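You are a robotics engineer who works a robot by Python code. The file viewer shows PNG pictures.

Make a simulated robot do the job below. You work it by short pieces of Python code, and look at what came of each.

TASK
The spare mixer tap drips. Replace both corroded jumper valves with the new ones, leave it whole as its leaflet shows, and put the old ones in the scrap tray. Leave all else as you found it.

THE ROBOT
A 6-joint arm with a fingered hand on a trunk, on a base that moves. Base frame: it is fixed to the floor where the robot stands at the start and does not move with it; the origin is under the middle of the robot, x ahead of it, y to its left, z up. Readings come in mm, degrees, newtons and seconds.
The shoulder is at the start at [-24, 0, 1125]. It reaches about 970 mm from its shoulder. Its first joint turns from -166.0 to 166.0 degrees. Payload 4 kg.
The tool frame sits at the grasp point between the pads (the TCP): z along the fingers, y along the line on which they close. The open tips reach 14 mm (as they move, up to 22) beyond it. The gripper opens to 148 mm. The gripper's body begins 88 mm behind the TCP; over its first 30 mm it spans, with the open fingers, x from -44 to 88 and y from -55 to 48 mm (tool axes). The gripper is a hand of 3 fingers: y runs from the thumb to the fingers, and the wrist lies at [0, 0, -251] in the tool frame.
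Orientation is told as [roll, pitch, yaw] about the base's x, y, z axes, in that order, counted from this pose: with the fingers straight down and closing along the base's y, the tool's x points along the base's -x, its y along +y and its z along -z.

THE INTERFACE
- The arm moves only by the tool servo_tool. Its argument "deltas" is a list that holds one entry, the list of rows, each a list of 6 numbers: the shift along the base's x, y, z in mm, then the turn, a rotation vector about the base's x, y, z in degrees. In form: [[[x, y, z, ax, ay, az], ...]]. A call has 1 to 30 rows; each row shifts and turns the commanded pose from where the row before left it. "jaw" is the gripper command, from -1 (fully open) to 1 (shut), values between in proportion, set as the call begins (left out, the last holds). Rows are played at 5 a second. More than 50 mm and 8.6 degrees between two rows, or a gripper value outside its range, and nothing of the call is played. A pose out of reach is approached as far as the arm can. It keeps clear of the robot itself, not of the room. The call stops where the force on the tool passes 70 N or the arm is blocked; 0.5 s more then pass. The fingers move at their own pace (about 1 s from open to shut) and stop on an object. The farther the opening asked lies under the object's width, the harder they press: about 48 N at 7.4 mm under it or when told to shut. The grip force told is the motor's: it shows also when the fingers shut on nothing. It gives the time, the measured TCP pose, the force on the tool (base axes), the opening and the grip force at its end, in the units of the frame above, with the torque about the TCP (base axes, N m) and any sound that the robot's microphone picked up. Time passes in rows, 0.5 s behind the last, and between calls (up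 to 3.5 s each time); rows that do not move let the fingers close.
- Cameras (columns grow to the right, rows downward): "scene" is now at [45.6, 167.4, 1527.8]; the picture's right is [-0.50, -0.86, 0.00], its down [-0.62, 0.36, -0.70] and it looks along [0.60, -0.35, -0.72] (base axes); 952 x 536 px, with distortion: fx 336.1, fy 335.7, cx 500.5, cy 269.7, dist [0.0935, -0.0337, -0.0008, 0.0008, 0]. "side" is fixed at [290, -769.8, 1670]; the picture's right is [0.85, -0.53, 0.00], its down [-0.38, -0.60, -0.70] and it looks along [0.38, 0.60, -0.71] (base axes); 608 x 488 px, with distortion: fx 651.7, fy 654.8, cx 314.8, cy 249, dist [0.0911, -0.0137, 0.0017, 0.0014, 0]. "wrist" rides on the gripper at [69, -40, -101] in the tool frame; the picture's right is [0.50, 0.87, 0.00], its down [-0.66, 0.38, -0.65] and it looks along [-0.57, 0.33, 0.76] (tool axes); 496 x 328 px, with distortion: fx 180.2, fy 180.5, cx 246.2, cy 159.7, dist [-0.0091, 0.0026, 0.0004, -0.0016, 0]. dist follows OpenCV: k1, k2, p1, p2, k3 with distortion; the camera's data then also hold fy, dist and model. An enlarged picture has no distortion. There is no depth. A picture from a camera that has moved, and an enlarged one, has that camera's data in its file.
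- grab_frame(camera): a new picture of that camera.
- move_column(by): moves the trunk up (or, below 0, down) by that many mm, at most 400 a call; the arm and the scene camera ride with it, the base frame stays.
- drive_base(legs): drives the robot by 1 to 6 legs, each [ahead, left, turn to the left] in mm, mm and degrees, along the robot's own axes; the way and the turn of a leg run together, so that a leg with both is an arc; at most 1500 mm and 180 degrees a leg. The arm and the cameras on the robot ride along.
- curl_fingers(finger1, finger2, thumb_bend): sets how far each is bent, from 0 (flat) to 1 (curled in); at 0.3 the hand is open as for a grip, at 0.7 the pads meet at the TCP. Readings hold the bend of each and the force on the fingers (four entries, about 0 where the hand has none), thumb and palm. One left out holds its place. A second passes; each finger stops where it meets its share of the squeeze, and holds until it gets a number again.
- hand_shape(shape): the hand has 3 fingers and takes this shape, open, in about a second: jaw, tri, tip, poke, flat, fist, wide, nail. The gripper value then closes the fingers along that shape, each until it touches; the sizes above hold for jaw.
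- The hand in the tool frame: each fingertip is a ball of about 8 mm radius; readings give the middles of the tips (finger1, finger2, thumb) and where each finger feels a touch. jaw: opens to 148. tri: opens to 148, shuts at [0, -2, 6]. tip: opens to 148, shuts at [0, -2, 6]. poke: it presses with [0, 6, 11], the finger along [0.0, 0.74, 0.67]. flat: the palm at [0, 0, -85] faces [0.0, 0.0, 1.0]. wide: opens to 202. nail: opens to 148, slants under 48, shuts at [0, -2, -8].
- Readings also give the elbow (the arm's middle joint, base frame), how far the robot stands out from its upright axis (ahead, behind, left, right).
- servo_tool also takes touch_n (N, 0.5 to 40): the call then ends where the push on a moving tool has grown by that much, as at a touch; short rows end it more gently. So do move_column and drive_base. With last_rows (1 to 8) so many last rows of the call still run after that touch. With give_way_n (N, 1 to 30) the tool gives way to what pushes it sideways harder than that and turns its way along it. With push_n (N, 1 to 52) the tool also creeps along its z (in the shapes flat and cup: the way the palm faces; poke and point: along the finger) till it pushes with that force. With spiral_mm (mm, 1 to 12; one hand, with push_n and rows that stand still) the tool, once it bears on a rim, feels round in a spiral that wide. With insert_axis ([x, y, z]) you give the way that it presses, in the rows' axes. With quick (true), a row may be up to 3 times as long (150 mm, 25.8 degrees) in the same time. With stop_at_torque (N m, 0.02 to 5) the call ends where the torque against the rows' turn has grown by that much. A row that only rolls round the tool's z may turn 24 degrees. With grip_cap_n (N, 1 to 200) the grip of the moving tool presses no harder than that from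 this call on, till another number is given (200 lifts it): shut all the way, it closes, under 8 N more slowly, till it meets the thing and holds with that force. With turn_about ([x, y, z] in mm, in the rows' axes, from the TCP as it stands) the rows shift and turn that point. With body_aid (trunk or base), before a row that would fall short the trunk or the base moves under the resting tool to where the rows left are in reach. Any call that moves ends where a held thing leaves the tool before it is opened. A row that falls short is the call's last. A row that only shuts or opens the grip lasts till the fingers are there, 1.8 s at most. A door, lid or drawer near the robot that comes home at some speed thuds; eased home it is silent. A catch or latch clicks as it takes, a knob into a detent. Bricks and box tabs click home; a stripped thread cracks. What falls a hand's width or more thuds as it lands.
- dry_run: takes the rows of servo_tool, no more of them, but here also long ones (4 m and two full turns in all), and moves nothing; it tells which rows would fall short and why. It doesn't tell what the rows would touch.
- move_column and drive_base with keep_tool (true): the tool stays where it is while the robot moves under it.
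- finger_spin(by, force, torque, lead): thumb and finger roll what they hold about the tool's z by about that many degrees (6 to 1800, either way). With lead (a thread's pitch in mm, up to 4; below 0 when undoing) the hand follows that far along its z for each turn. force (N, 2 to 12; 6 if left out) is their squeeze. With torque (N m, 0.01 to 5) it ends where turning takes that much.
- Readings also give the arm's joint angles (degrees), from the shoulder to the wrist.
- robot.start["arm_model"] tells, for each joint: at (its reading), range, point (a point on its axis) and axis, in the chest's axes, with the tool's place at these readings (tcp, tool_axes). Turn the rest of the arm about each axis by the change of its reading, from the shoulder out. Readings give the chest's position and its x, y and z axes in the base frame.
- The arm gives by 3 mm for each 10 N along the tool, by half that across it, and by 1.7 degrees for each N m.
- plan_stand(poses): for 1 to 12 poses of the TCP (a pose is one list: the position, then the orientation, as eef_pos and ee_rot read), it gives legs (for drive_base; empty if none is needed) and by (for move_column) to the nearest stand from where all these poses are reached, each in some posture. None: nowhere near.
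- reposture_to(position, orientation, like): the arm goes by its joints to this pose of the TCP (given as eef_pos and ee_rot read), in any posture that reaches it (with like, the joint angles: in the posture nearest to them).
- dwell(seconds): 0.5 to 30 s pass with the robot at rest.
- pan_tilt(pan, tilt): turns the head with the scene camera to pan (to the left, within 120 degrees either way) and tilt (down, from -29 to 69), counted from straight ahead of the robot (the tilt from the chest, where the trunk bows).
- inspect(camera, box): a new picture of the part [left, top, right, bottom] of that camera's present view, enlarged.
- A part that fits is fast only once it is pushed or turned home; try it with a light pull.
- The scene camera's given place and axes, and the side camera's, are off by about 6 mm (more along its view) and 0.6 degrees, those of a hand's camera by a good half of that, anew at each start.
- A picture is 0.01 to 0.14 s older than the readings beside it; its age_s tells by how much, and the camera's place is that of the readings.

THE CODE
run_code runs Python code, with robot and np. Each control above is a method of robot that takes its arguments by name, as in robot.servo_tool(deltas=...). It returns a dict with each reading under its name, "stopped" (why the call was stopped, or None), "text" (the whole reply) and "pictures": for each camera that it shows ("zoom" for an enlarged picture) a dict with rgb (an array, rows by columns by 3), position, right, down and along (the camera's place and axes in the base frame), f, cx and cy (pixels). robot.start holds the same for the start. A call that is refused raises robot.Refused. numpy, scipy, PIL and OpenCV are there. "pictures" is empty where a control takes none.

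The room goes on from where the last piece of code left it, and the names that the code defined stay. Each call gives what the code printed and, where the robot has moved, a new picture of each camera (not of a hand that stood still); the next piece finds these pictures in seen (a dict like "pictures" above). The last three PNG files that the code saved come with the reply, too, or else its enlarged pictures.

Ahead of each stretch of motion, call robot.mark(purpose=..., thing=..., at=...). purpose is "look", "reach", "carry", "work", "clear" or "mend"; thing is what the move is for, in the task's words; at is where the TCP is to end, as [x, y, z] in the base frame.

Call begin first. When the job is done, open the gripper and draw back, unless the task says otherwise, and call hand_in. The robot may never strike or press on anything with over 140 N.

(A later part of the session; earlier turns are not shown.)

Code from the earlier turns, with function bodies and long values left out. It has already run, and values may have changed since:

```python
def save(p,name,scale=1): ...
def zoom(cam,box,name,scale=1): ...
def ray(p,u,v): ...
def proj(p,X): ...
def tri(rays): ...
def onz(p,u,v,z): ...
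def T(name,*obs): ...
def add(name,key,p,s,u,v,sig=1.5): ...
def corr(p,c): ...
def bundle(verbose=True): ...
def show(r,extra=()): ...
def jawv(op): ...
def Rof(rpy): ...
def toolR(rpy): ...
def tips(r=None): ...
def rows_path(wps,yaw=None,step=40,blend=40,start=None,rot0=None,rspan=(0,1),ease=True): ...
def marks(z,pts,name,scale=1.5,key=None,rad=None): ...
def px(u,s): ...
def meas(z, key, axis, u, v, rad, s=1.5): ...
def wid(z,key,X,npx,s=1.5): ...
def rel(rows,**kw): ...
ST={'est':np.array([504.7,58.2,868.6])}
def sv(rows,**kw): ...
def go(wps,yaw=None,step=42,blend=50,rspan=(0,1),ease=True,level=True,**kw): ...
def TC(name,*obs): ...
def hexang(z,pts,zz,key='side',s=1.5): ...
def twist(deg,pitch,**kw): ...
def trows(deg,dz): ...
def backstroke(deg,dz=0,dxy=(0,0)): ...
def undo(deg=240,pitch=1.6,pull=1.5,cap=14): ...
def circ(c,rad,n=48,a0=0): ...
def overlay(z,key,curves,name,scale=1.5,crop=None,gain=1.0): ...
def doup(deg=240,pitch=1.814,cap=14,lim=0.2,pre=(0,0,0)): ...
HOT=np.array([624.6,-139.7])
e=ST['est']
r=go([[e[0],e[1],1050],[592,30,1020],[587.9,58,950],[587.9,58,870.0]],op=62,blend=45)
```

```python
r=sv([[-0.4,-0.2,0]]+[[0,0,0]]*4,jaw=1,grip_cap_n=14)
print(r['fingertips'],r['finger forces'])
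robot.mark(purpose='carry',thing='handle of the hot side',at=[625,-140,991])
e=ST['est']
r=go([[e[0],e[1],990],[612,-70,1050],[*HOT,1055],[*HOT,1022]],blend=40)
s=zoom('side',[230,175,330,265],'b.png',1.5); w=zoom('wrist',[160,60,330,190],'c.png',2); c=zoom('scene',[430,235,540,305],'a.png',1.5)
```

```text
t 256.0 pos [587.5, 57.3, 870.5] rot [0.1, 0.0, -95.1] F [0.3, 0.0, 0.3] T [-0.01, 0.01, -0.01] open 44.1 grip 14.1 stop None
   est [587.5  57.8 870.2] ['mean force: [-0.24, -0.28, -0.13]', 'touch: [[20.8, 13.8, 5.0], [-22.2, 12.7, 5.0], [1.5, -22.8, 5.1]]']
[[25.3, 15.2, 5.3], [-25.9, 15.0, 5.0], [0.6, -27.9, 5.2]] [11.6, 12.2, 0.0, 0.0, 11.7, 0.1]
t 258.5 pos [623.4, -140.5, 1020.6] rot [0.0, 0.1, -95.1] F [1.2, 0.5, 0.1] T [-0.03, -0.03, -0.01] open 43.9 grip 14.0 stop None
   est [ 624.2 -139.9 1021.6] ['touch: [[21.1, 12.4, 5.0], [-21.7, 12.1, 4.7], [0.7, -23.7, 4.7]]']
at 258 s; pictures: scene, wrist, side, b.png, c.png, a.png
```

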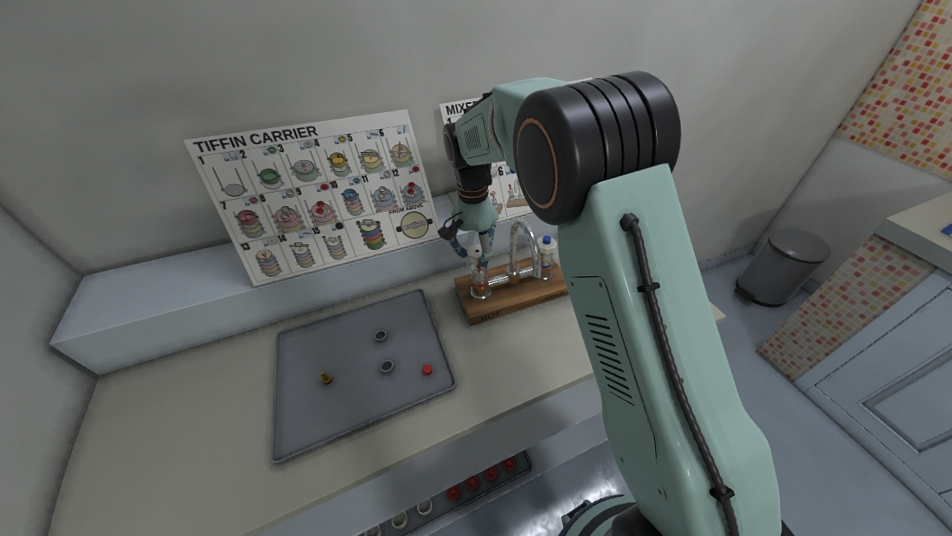

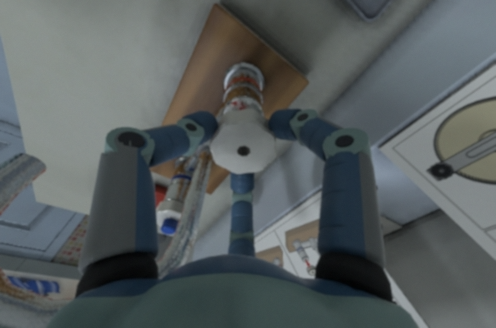

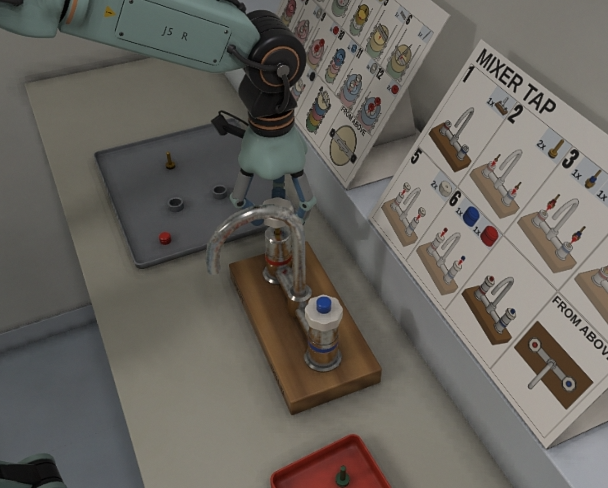

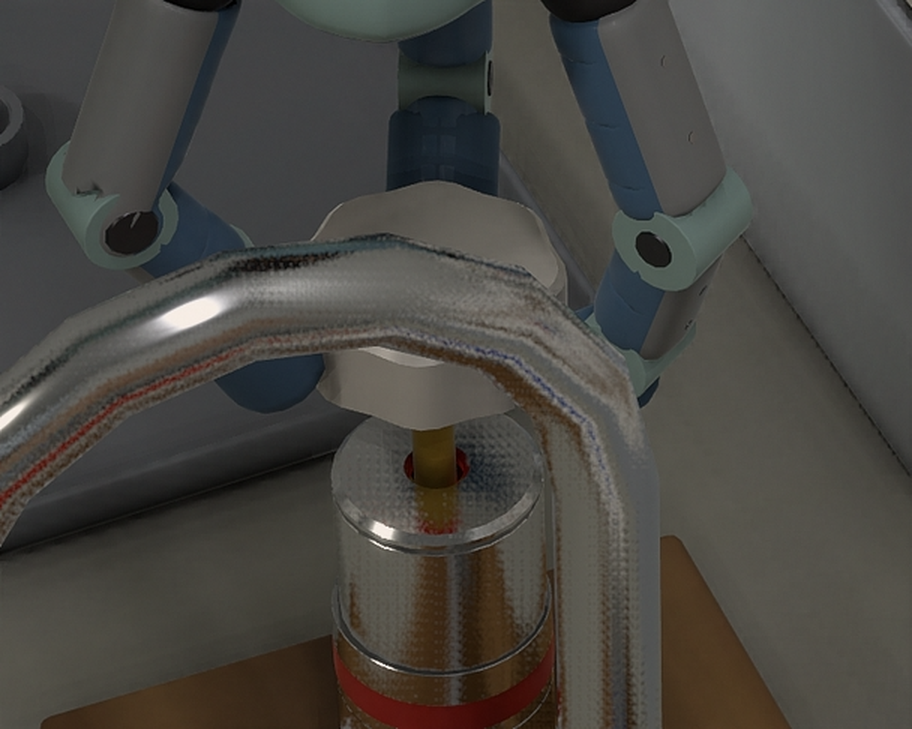

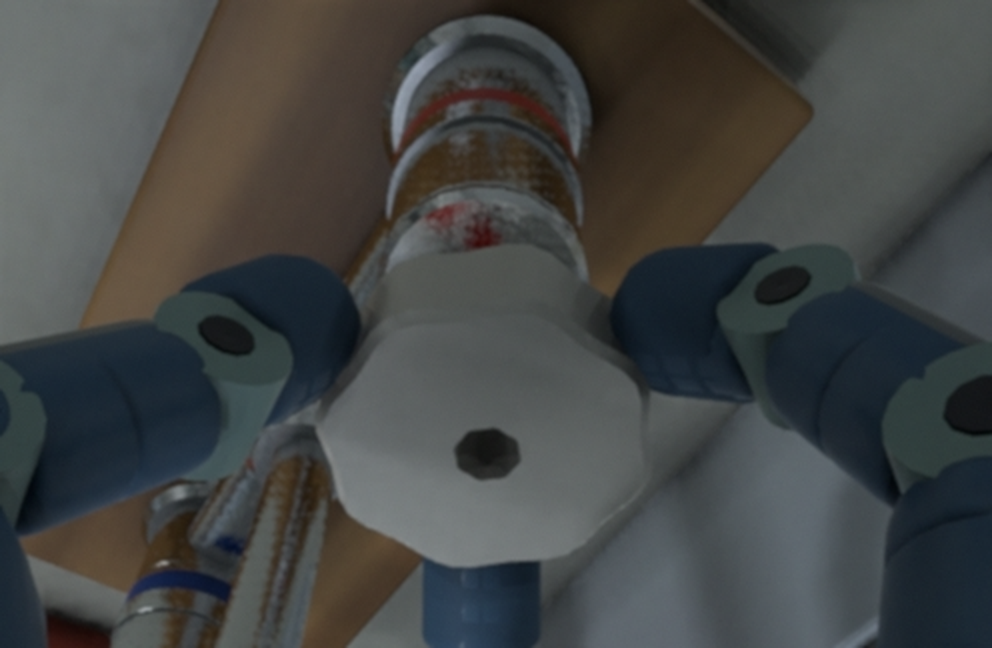

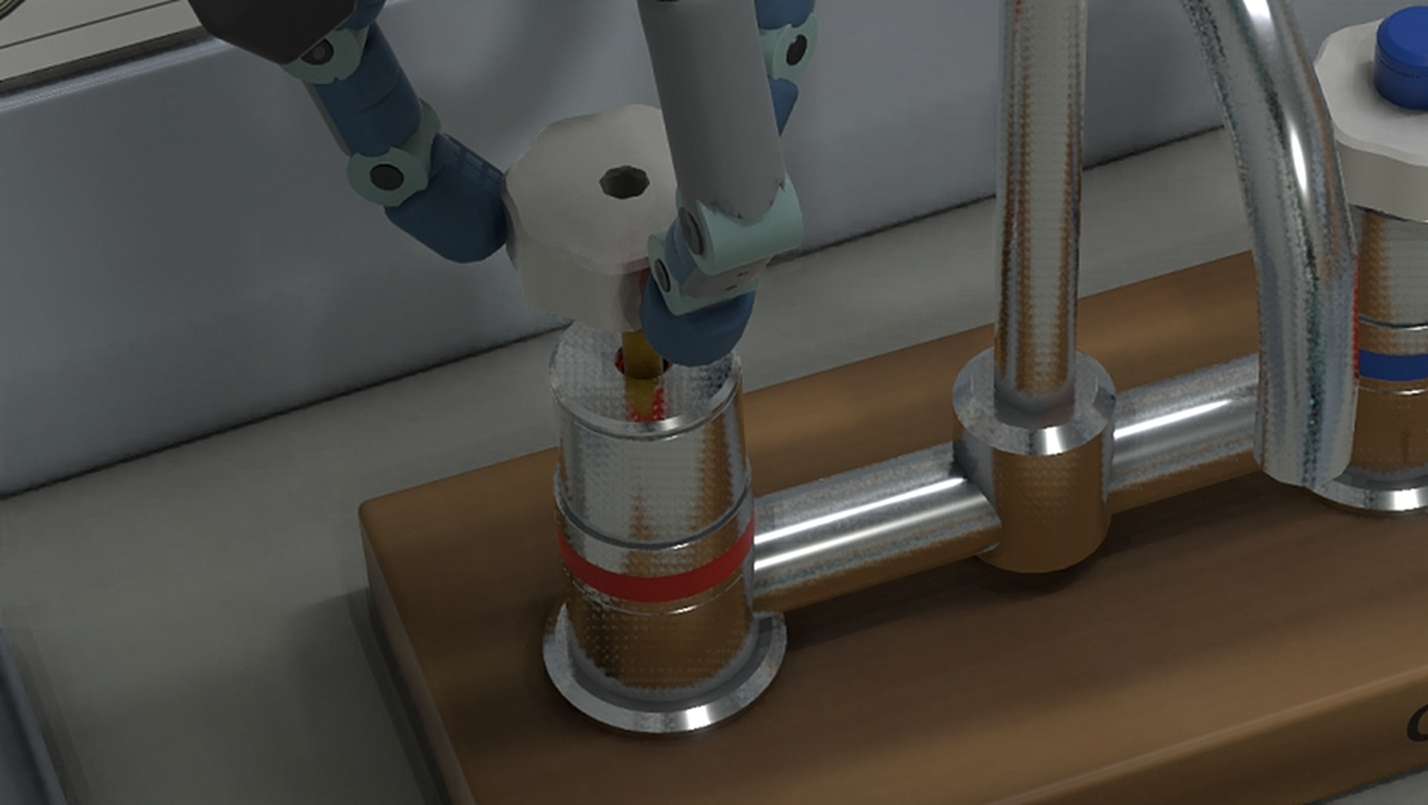

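```python
r=sv([[-1.4,-0.1,0],[0,0,-1.5],[0,0,-1.5],[0,0,-2],[0,0,-2]]+[[0,0,-4]]*5+[[0,0,-2]]+[[0,0,-1]]*6,touch_n=3.5)
print(r['fingertips'],r['finger forces'])
s=zoom('side',[230,175,330,265],'b.png',1.5); w=zoom('wrist',[160,90,330,220],'c.png',2); c=zoom('scene',[430,235,540,305],'a.png',1.5)
```

```text
t 262.3 pos [623.2, -138.6, 990.6] rot [0.1, 0.0, -95.1] F [0.9, -0.4, 0.7] T [0.04, 0.0, -0.02] open 44.0 grip 14.0 stop stopped in row 17: the force on the tool changed by as much as was asked; the commanded pose now lies on the row's line, as far along as the tool got
   est [ 623.2 -138.6  990.6] ['touch: [[20.9, 14.4, 4.8], [-20.4, 12.1, 5.0], [1.0, -21.9, 4.8]]']
[[25.9, 15.7, 5.1], [-25.0, 16.0, 4.4], [-0.1, -27.0, 5.2]] [12.4, 12.7, 0.0, 0.1, 11.2, 0.0]
at 262 s; pictures: scene, wrist, side, b.png, c.png, a.png
```

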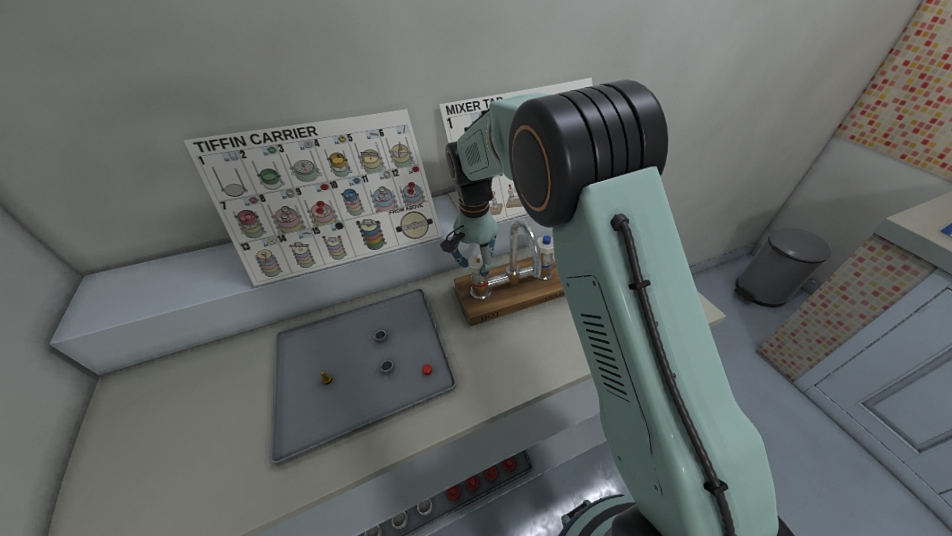

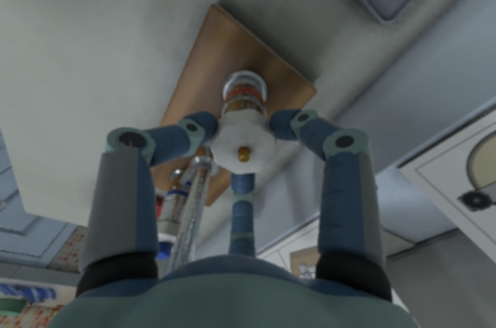

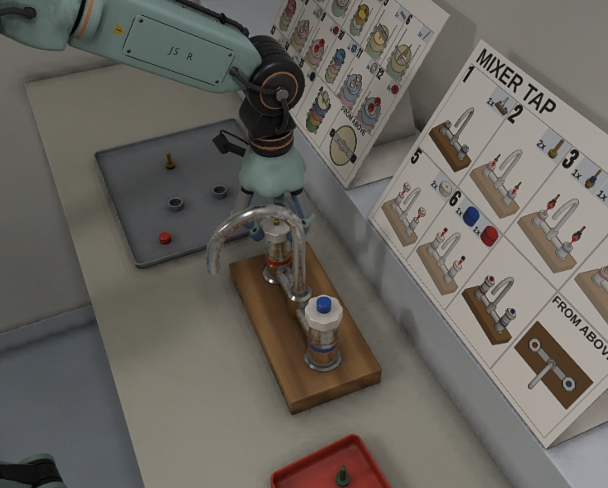

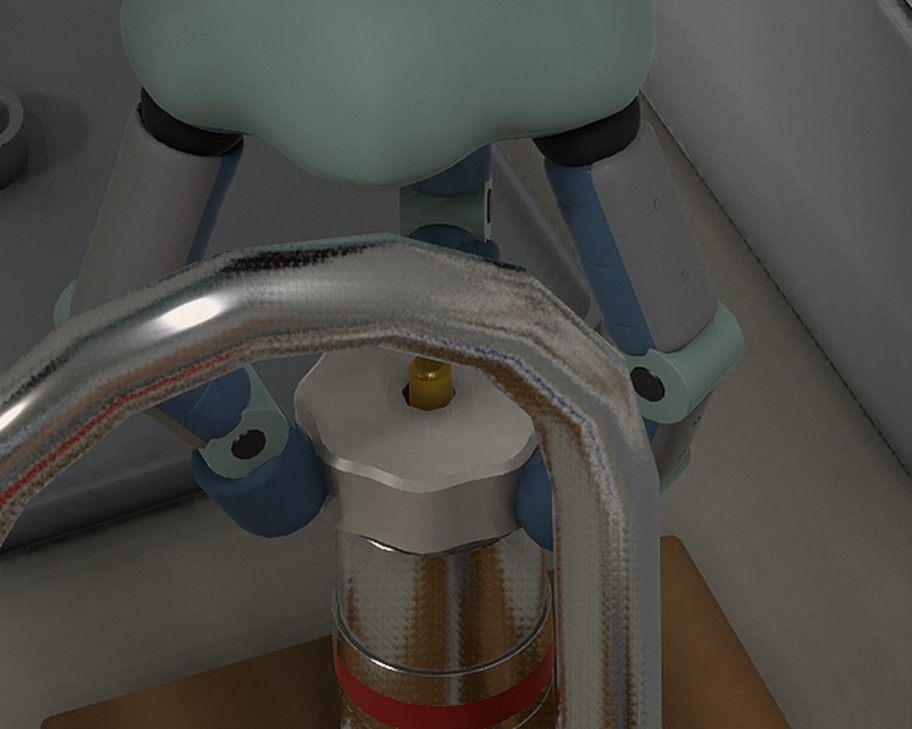

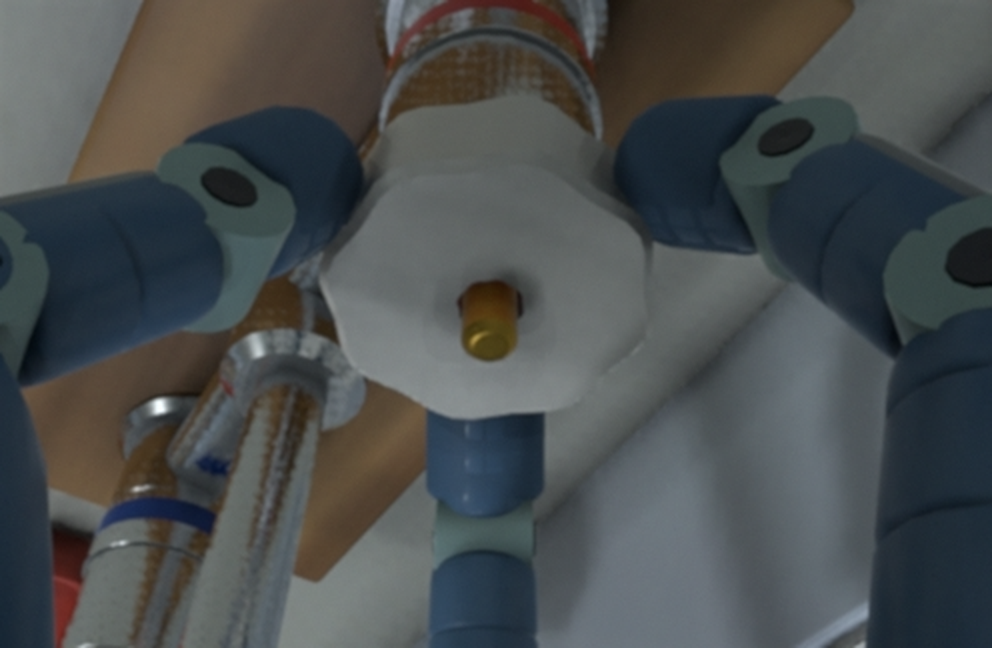

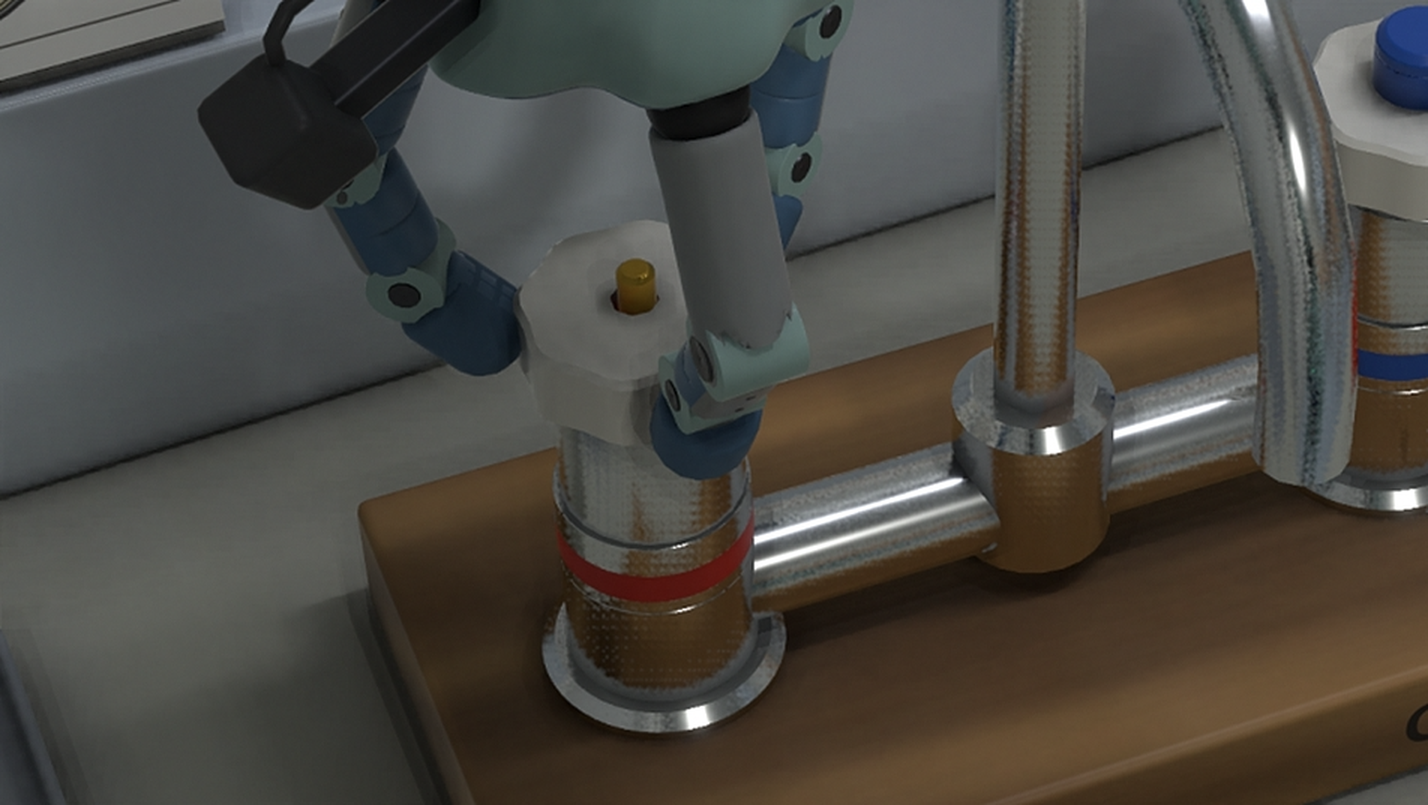

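```python
ST['est'][:2]=[622.9,-139.7]
robot.mark(purpose='clear',thing='handle of the hot side',at=[623,-140,1030])
r=sv([[0,0,0],[0,0,0.3]],op=62)
robot.mark(purpose='reach',thing='red cap of the hot side',at=[505,58,869])
e=ST['est']
r=sv([[0,0,10],[0,0,20]])
r=go([[e[0],e[1],1050],[520,35,1010],[505,58.2,950],[505,58.2,869.8]],op=34,blend=40)
s=zoom('side',[115,185,215,270],'b.png',1.5); w=zoom('wrist',[180,100,310,220],'c.png',2); sHdH=zoom('side',[230,175,330,265],'a.png',1.5)
```

```text
t 263.5 pos [623.2, -138.6, 990.3] rot [0.1, 0.0, -95.1] F [0.1, 0.2, -0.6] T [-0.01, -0.01, 0.01] open 63.0 grip 0.2 stop None
   est [ 623.  -139.4  990.7] []
t 264.3 pos [622.5, -138.1, 1019.5] rot [0.1, 0.0, -95.1] F [-1.0, 1.0, 0.6] T [0.0, 0.0, -0.01] open 63.0 grip 0.1 stop None
   est [ 622.8 -139.  1020.4] []
t 266.8 pos [505.3, 57.8, 869.3] rot [0.0, 0.0, -95.1] F [0.3, -1.0, -0.1] T [0.03, -0.05, 0.02] open 35.5 grip 0.1 stop None
   est [505.1  58.1 869.6] []
at 267 s; pictures: scene, wrist, side, b.png, c.png, a.png
```

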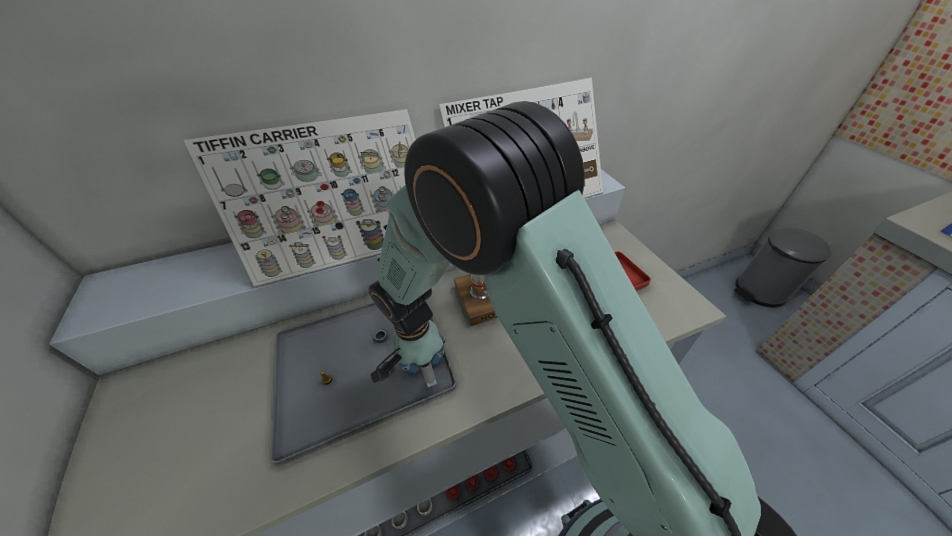

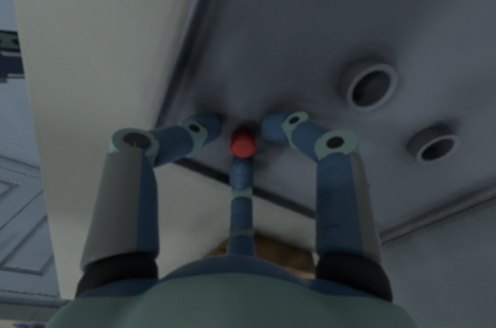

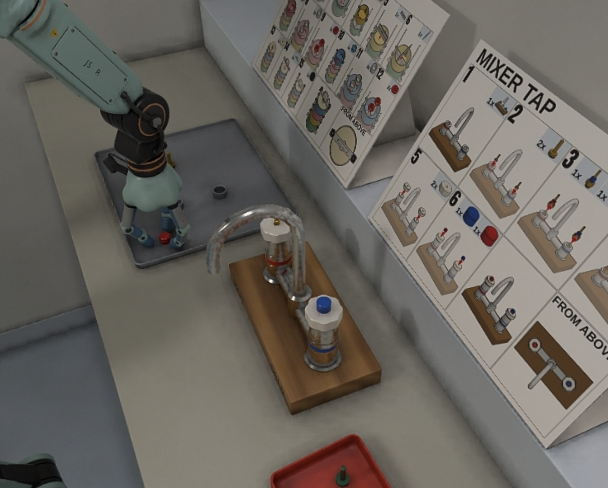

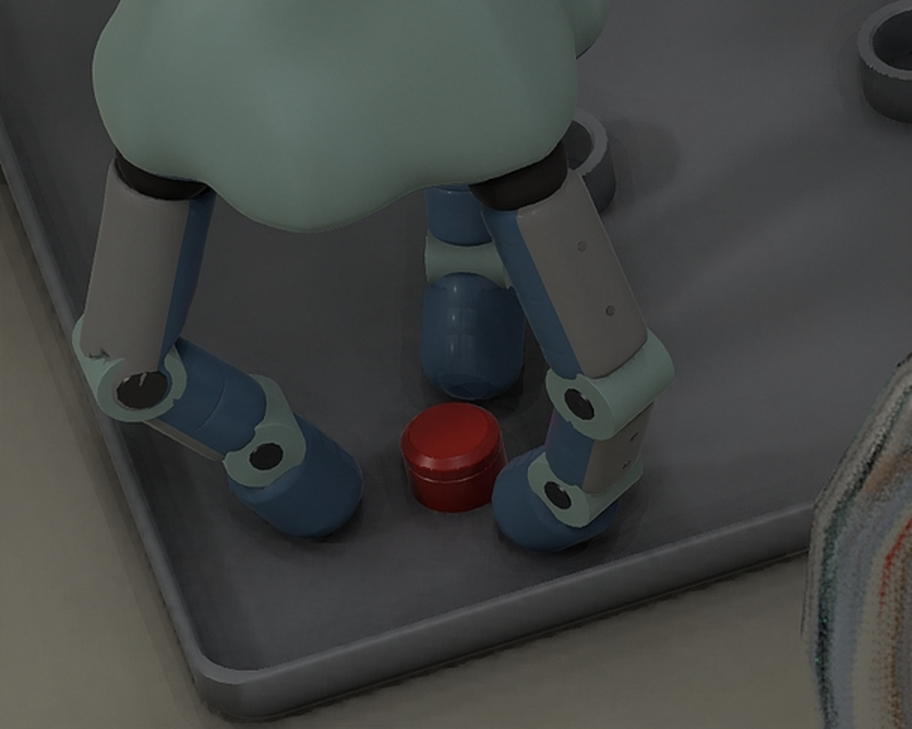

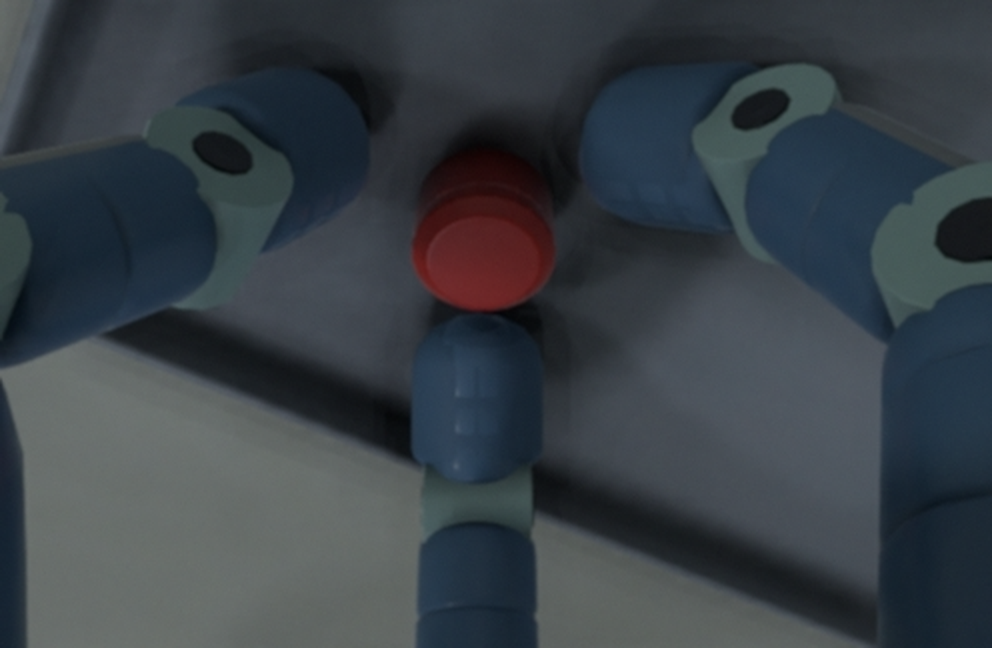

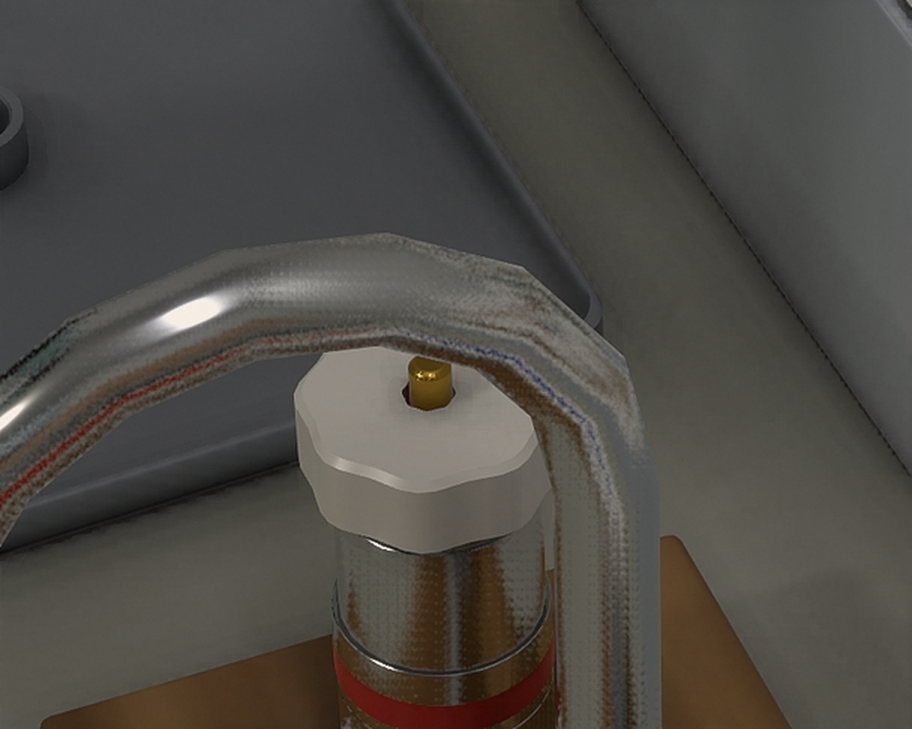

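```python
r=sv([[0.6,0.3,0.8]]+[[0,0,0]]*5,jaw=1,grip_cap_n=22)
print(r['fingertips'],r['finger forces'])
robot.mark(purpose='carry',thing='red cap of the hot side',at=[624,-140,1008])
e=ST['est']; HOT=np.array([624.2,-139.7])
r=go([[e[0],e[1],980],[595,-85,1050],[*HOT,1055],[*HOT,1021]],blend=40)
s=zoom('side',[230,175,330,265],'b.png',1.5); w=zoom('wrist',[160,60,330,190],'c.png',2); c=zoom('scene',[430,235,540,305],'a.png',1.5)
```

```text
t 268.3 pos [506.0, 58.4, 870.8] rot [0.1, 0.0, -95.1] F [-0.6, -0.3, 0.5] T [-0.01, -0.03, 0.0] open 18.0 grip 21.2 stop None
   est [505.8  58.4 870.6] ['mean force: [0.07, -0.08, 0.23]', 'touch: [[9.1, 4.1, 4.6], [-6.9, 5.1, 5.5], [0.0, -11.0, 5.2]]']
[[12.8, 7.2, 4.9], [-12.4, 7.1, 3.4], [0.4, -16.5, 5.2]] [18.7, 18.3, 0.0, 0.1, 18.4, 0.0]
t 270.9 pos [623.6, -139.8, 1022.1] rot [0.0, 0.1, -95.1] F [-0.9, -0.6, 0.5] T [0.02, 0.0, -0.01] open 19.2 grip 22.1 stop None
   est [ 624.  -139.7 1021.3] ['touch: [[9.3, 5.3, 5.2], [-7.9, 4.5, 5.1], [-0.5, -10.8, 4.0]]']
at 271 s; pictures: scene, wrist, side, b.png, c.png, a.png
```

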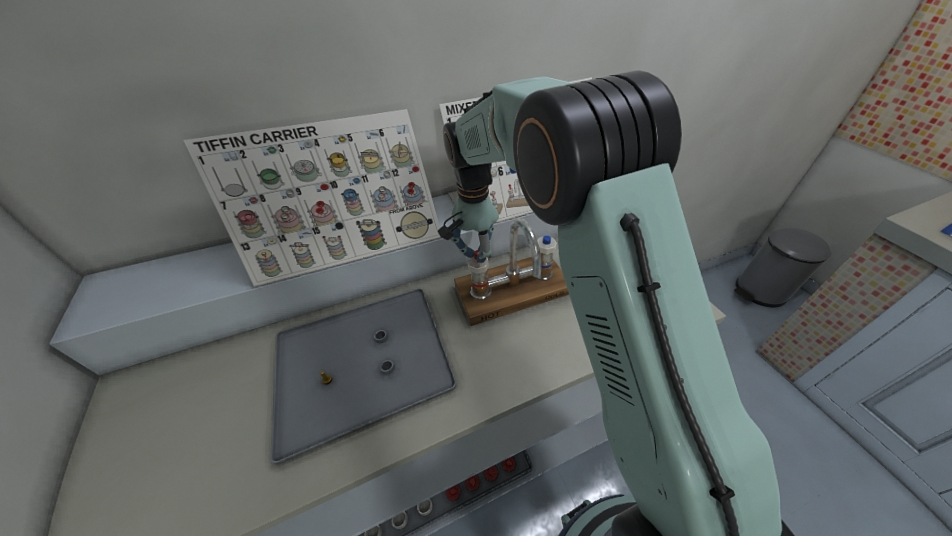

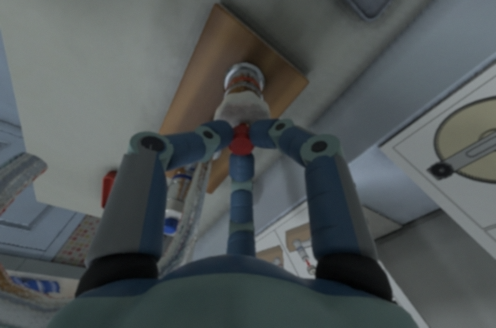

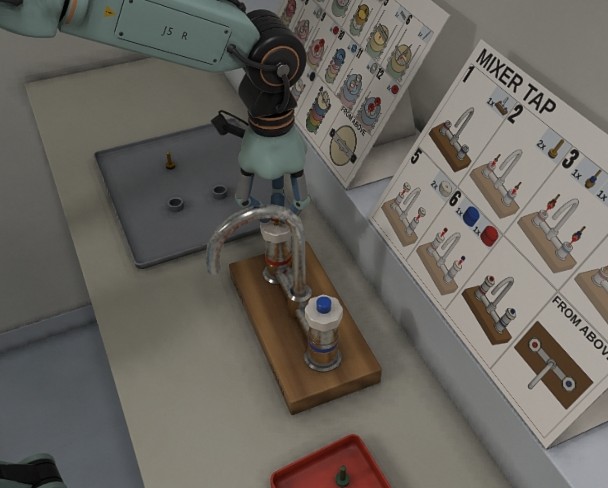

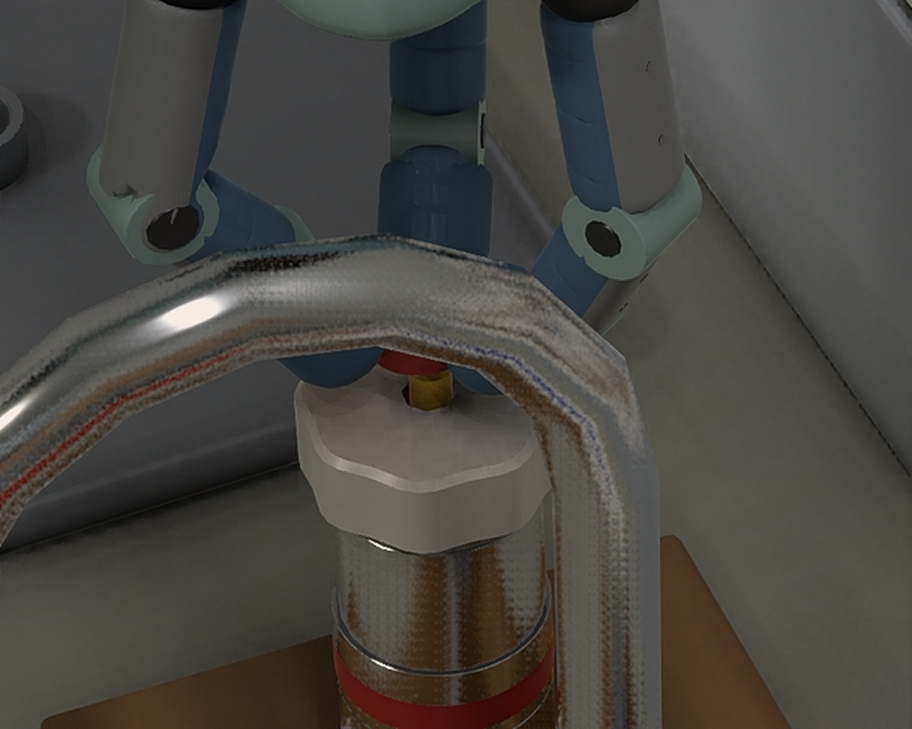

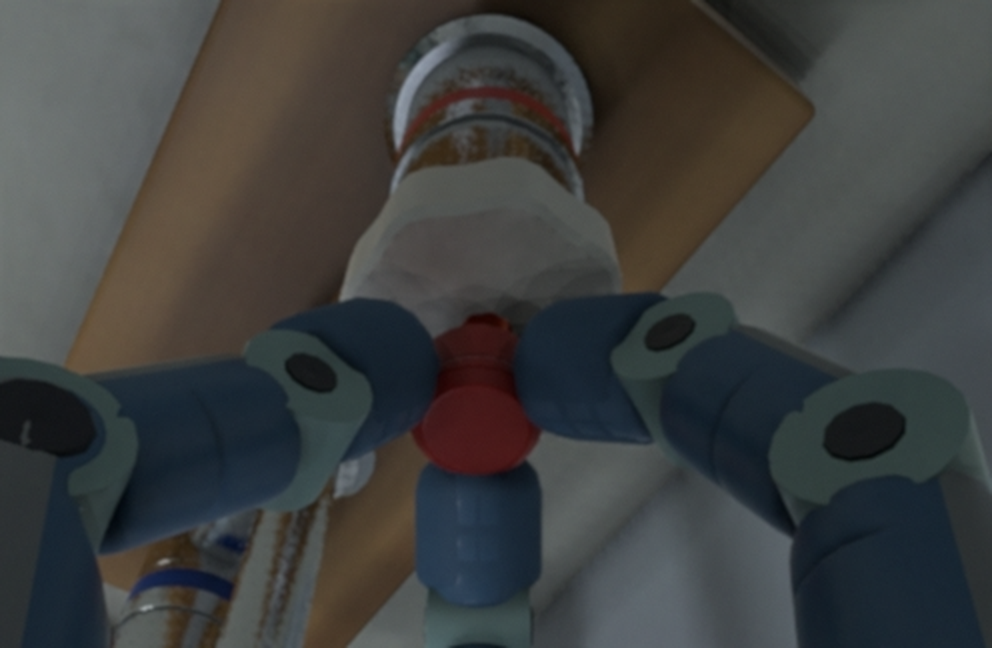

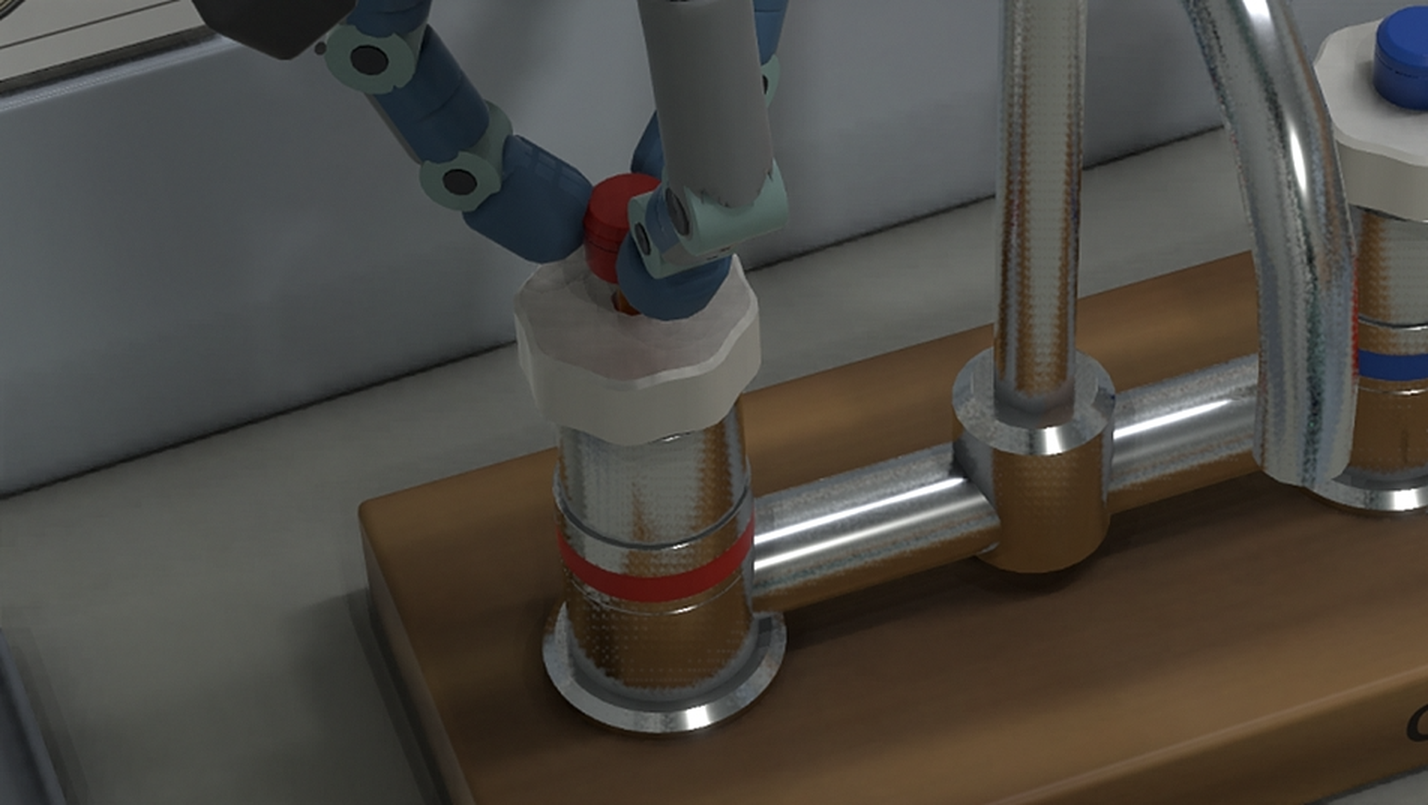

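```python
robot.mark(purpose='work',thing='red cap of the hot side',at=[625,-140,1009])
r=sv([[1.3,0.15,0]]+[[0,0,-1.5]]*4+[[0,0,-1]]*10+[[0,0,0]]*2,touch_n=16)
print(r['fingertips'],r['finger forces'])
s=zoom('side',[230,175,330,265],'b.png',1.5); w=zoom('wrist',[180,100,310,220],'c.png',2); c=zoom('scene',[430,235,540,305],'a.png',1.5)
```

```text
t 274.5 pos [624.9, -139.8, 1007.9] rot [0.1, 0.0, -95.1] F [-0.2, -1.8, 5.9] T [0.01, 0.0, 0.02] open 19.5 grip 22.5 stop None
   est [ 625.2 -139.6 1006.1] ['mean force: [-0.43, -1.1, 6.87]', 'touch: [[8.8, 5.1, 3.8], [-7.3, 5.4, 3.2], [1.2, -10.4, 3.2]]']
[[12.8, 7.2, 4.9], [-10.9, 6.5, 4.4], [0.1, -14.9, 3.6]] [21.2, 18.0, 0.0, 0.0, 22.0, 0.1]
at 275 s; pictures: scene, wrist, side, b.png, c.png, a.png
```

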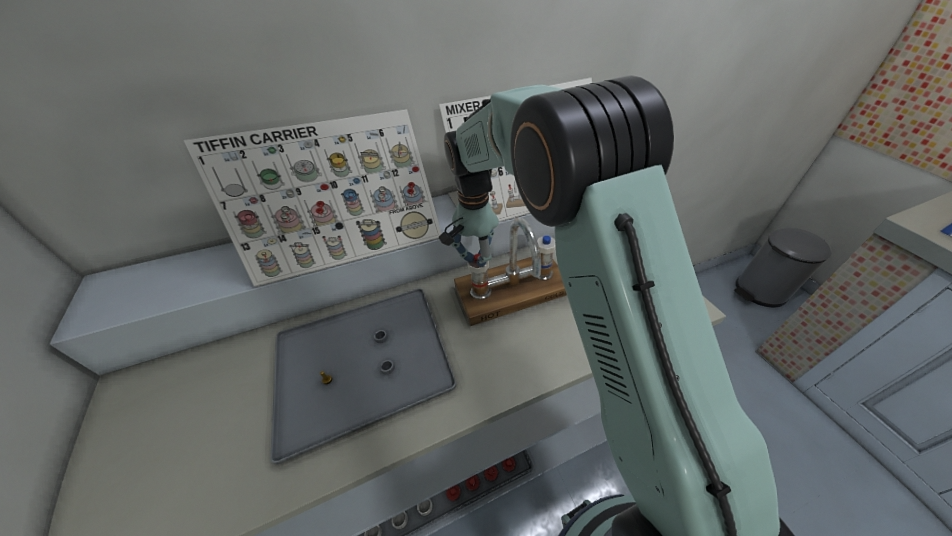

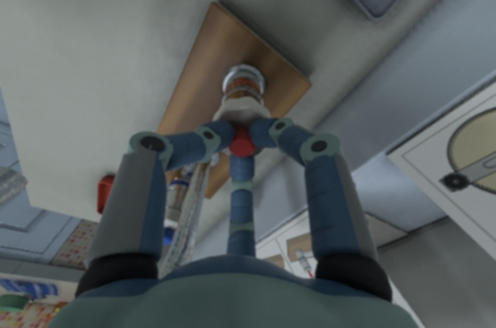

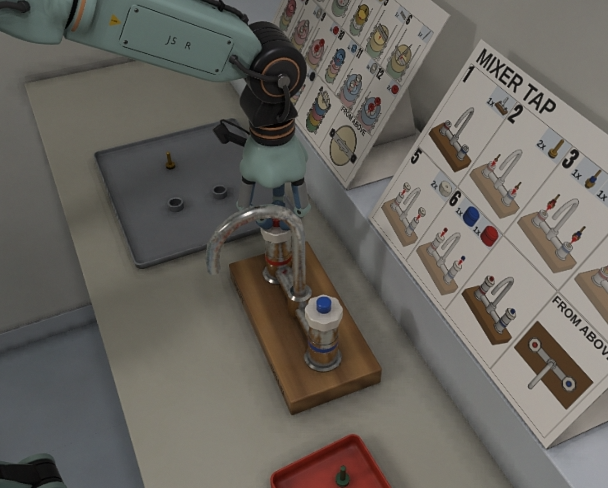

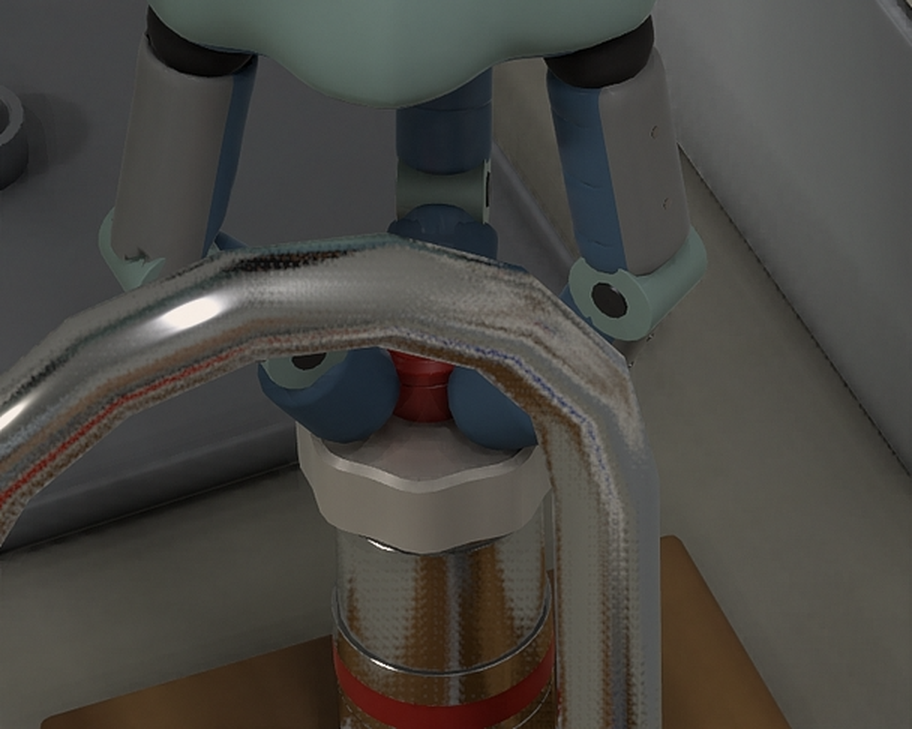

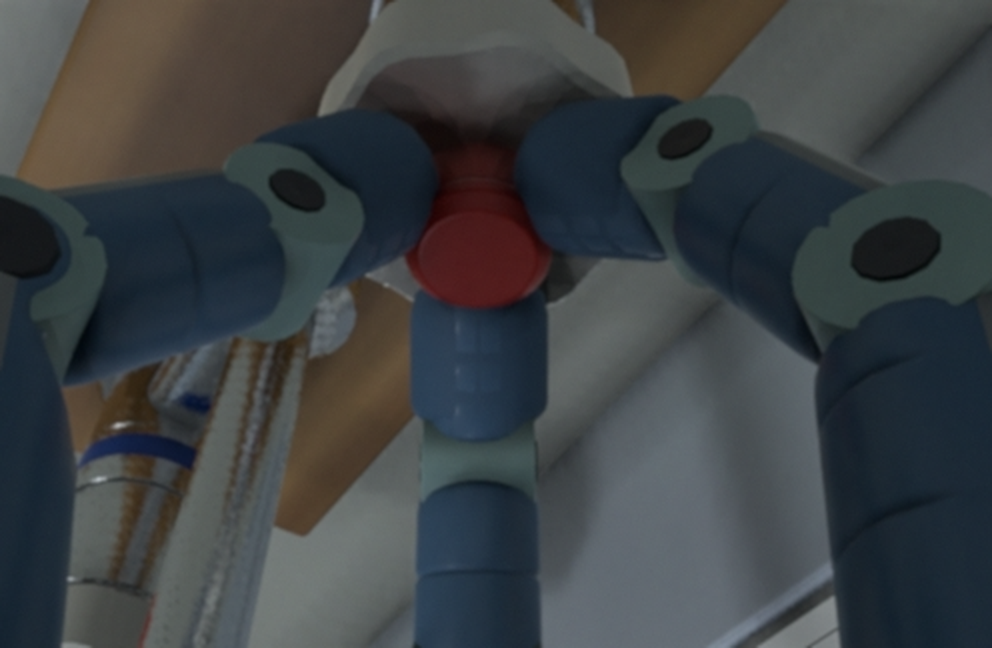

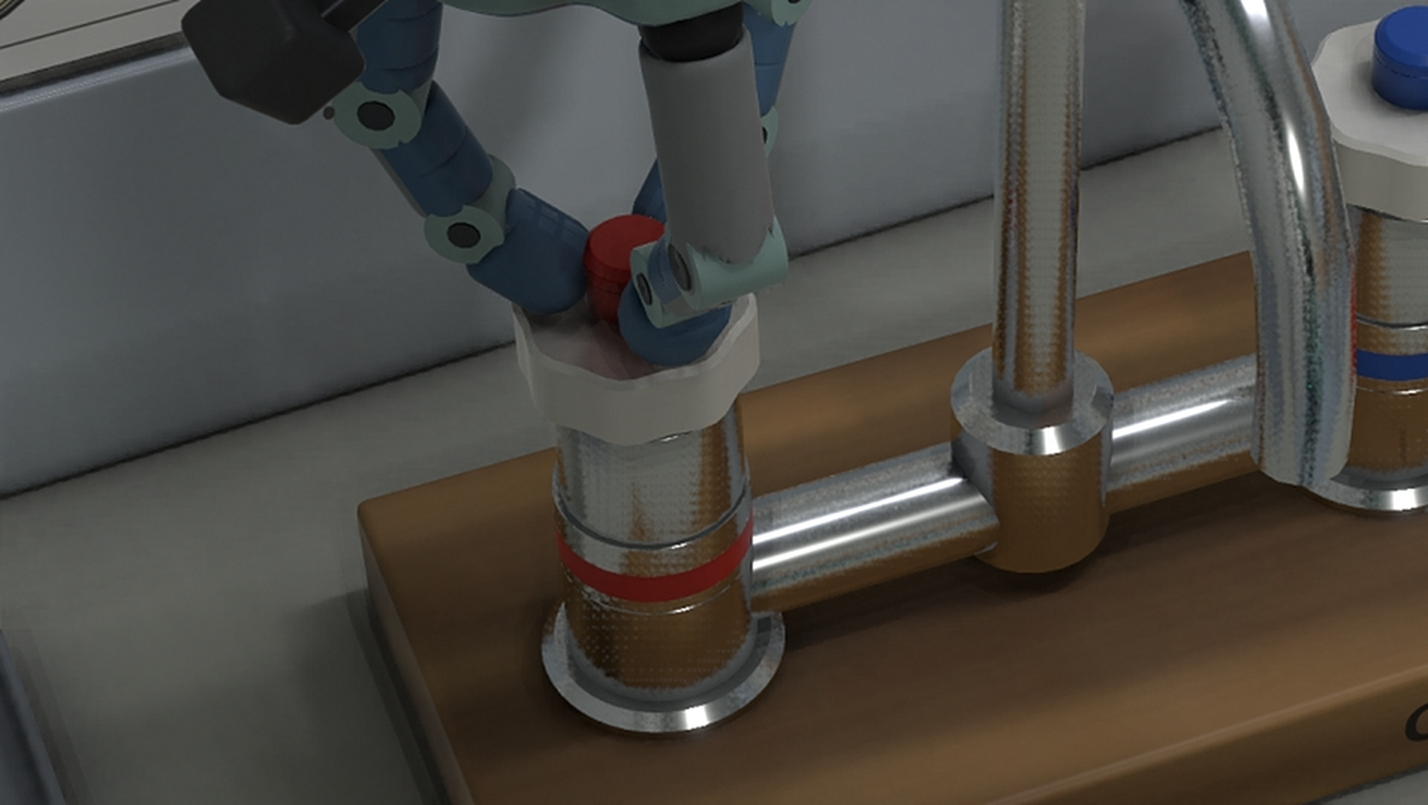

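```python
r=sv([[0,0,-1]]*6,touch_n=13)
print(r['fingertips'],r['finger forces'])
s=zoom('side',[230,175,330,265],'b.png',1.5); w=zoom('wrist',[180,100,310,220],'c.png',2)
```

```text
t 275.9 pos [625.7, -140.4, 1006.6] rot [0.4, 0.0, -95.1] F [0.3, -2.5, 14.8] T [0.03, 0.02, 0.01] open 20.1 grip 22.5 stop None
   est [ 625.3 -139.9 1002.1] ['touch: [[9.0, 4.6, 6.0], [-7.7, 3.8, 4.0], [0.3, -11.8, 3.5]]']
[[12.1, 6.8, 4.2], [-12.8, 6.7, 3.4], [0.1, -14.9, 3.6]] [25.7, 19.8, 0.0, 0.0, 25.3, 0.0]
at 276 s; pictures: scene, wrist, side, b.png, c.png
```

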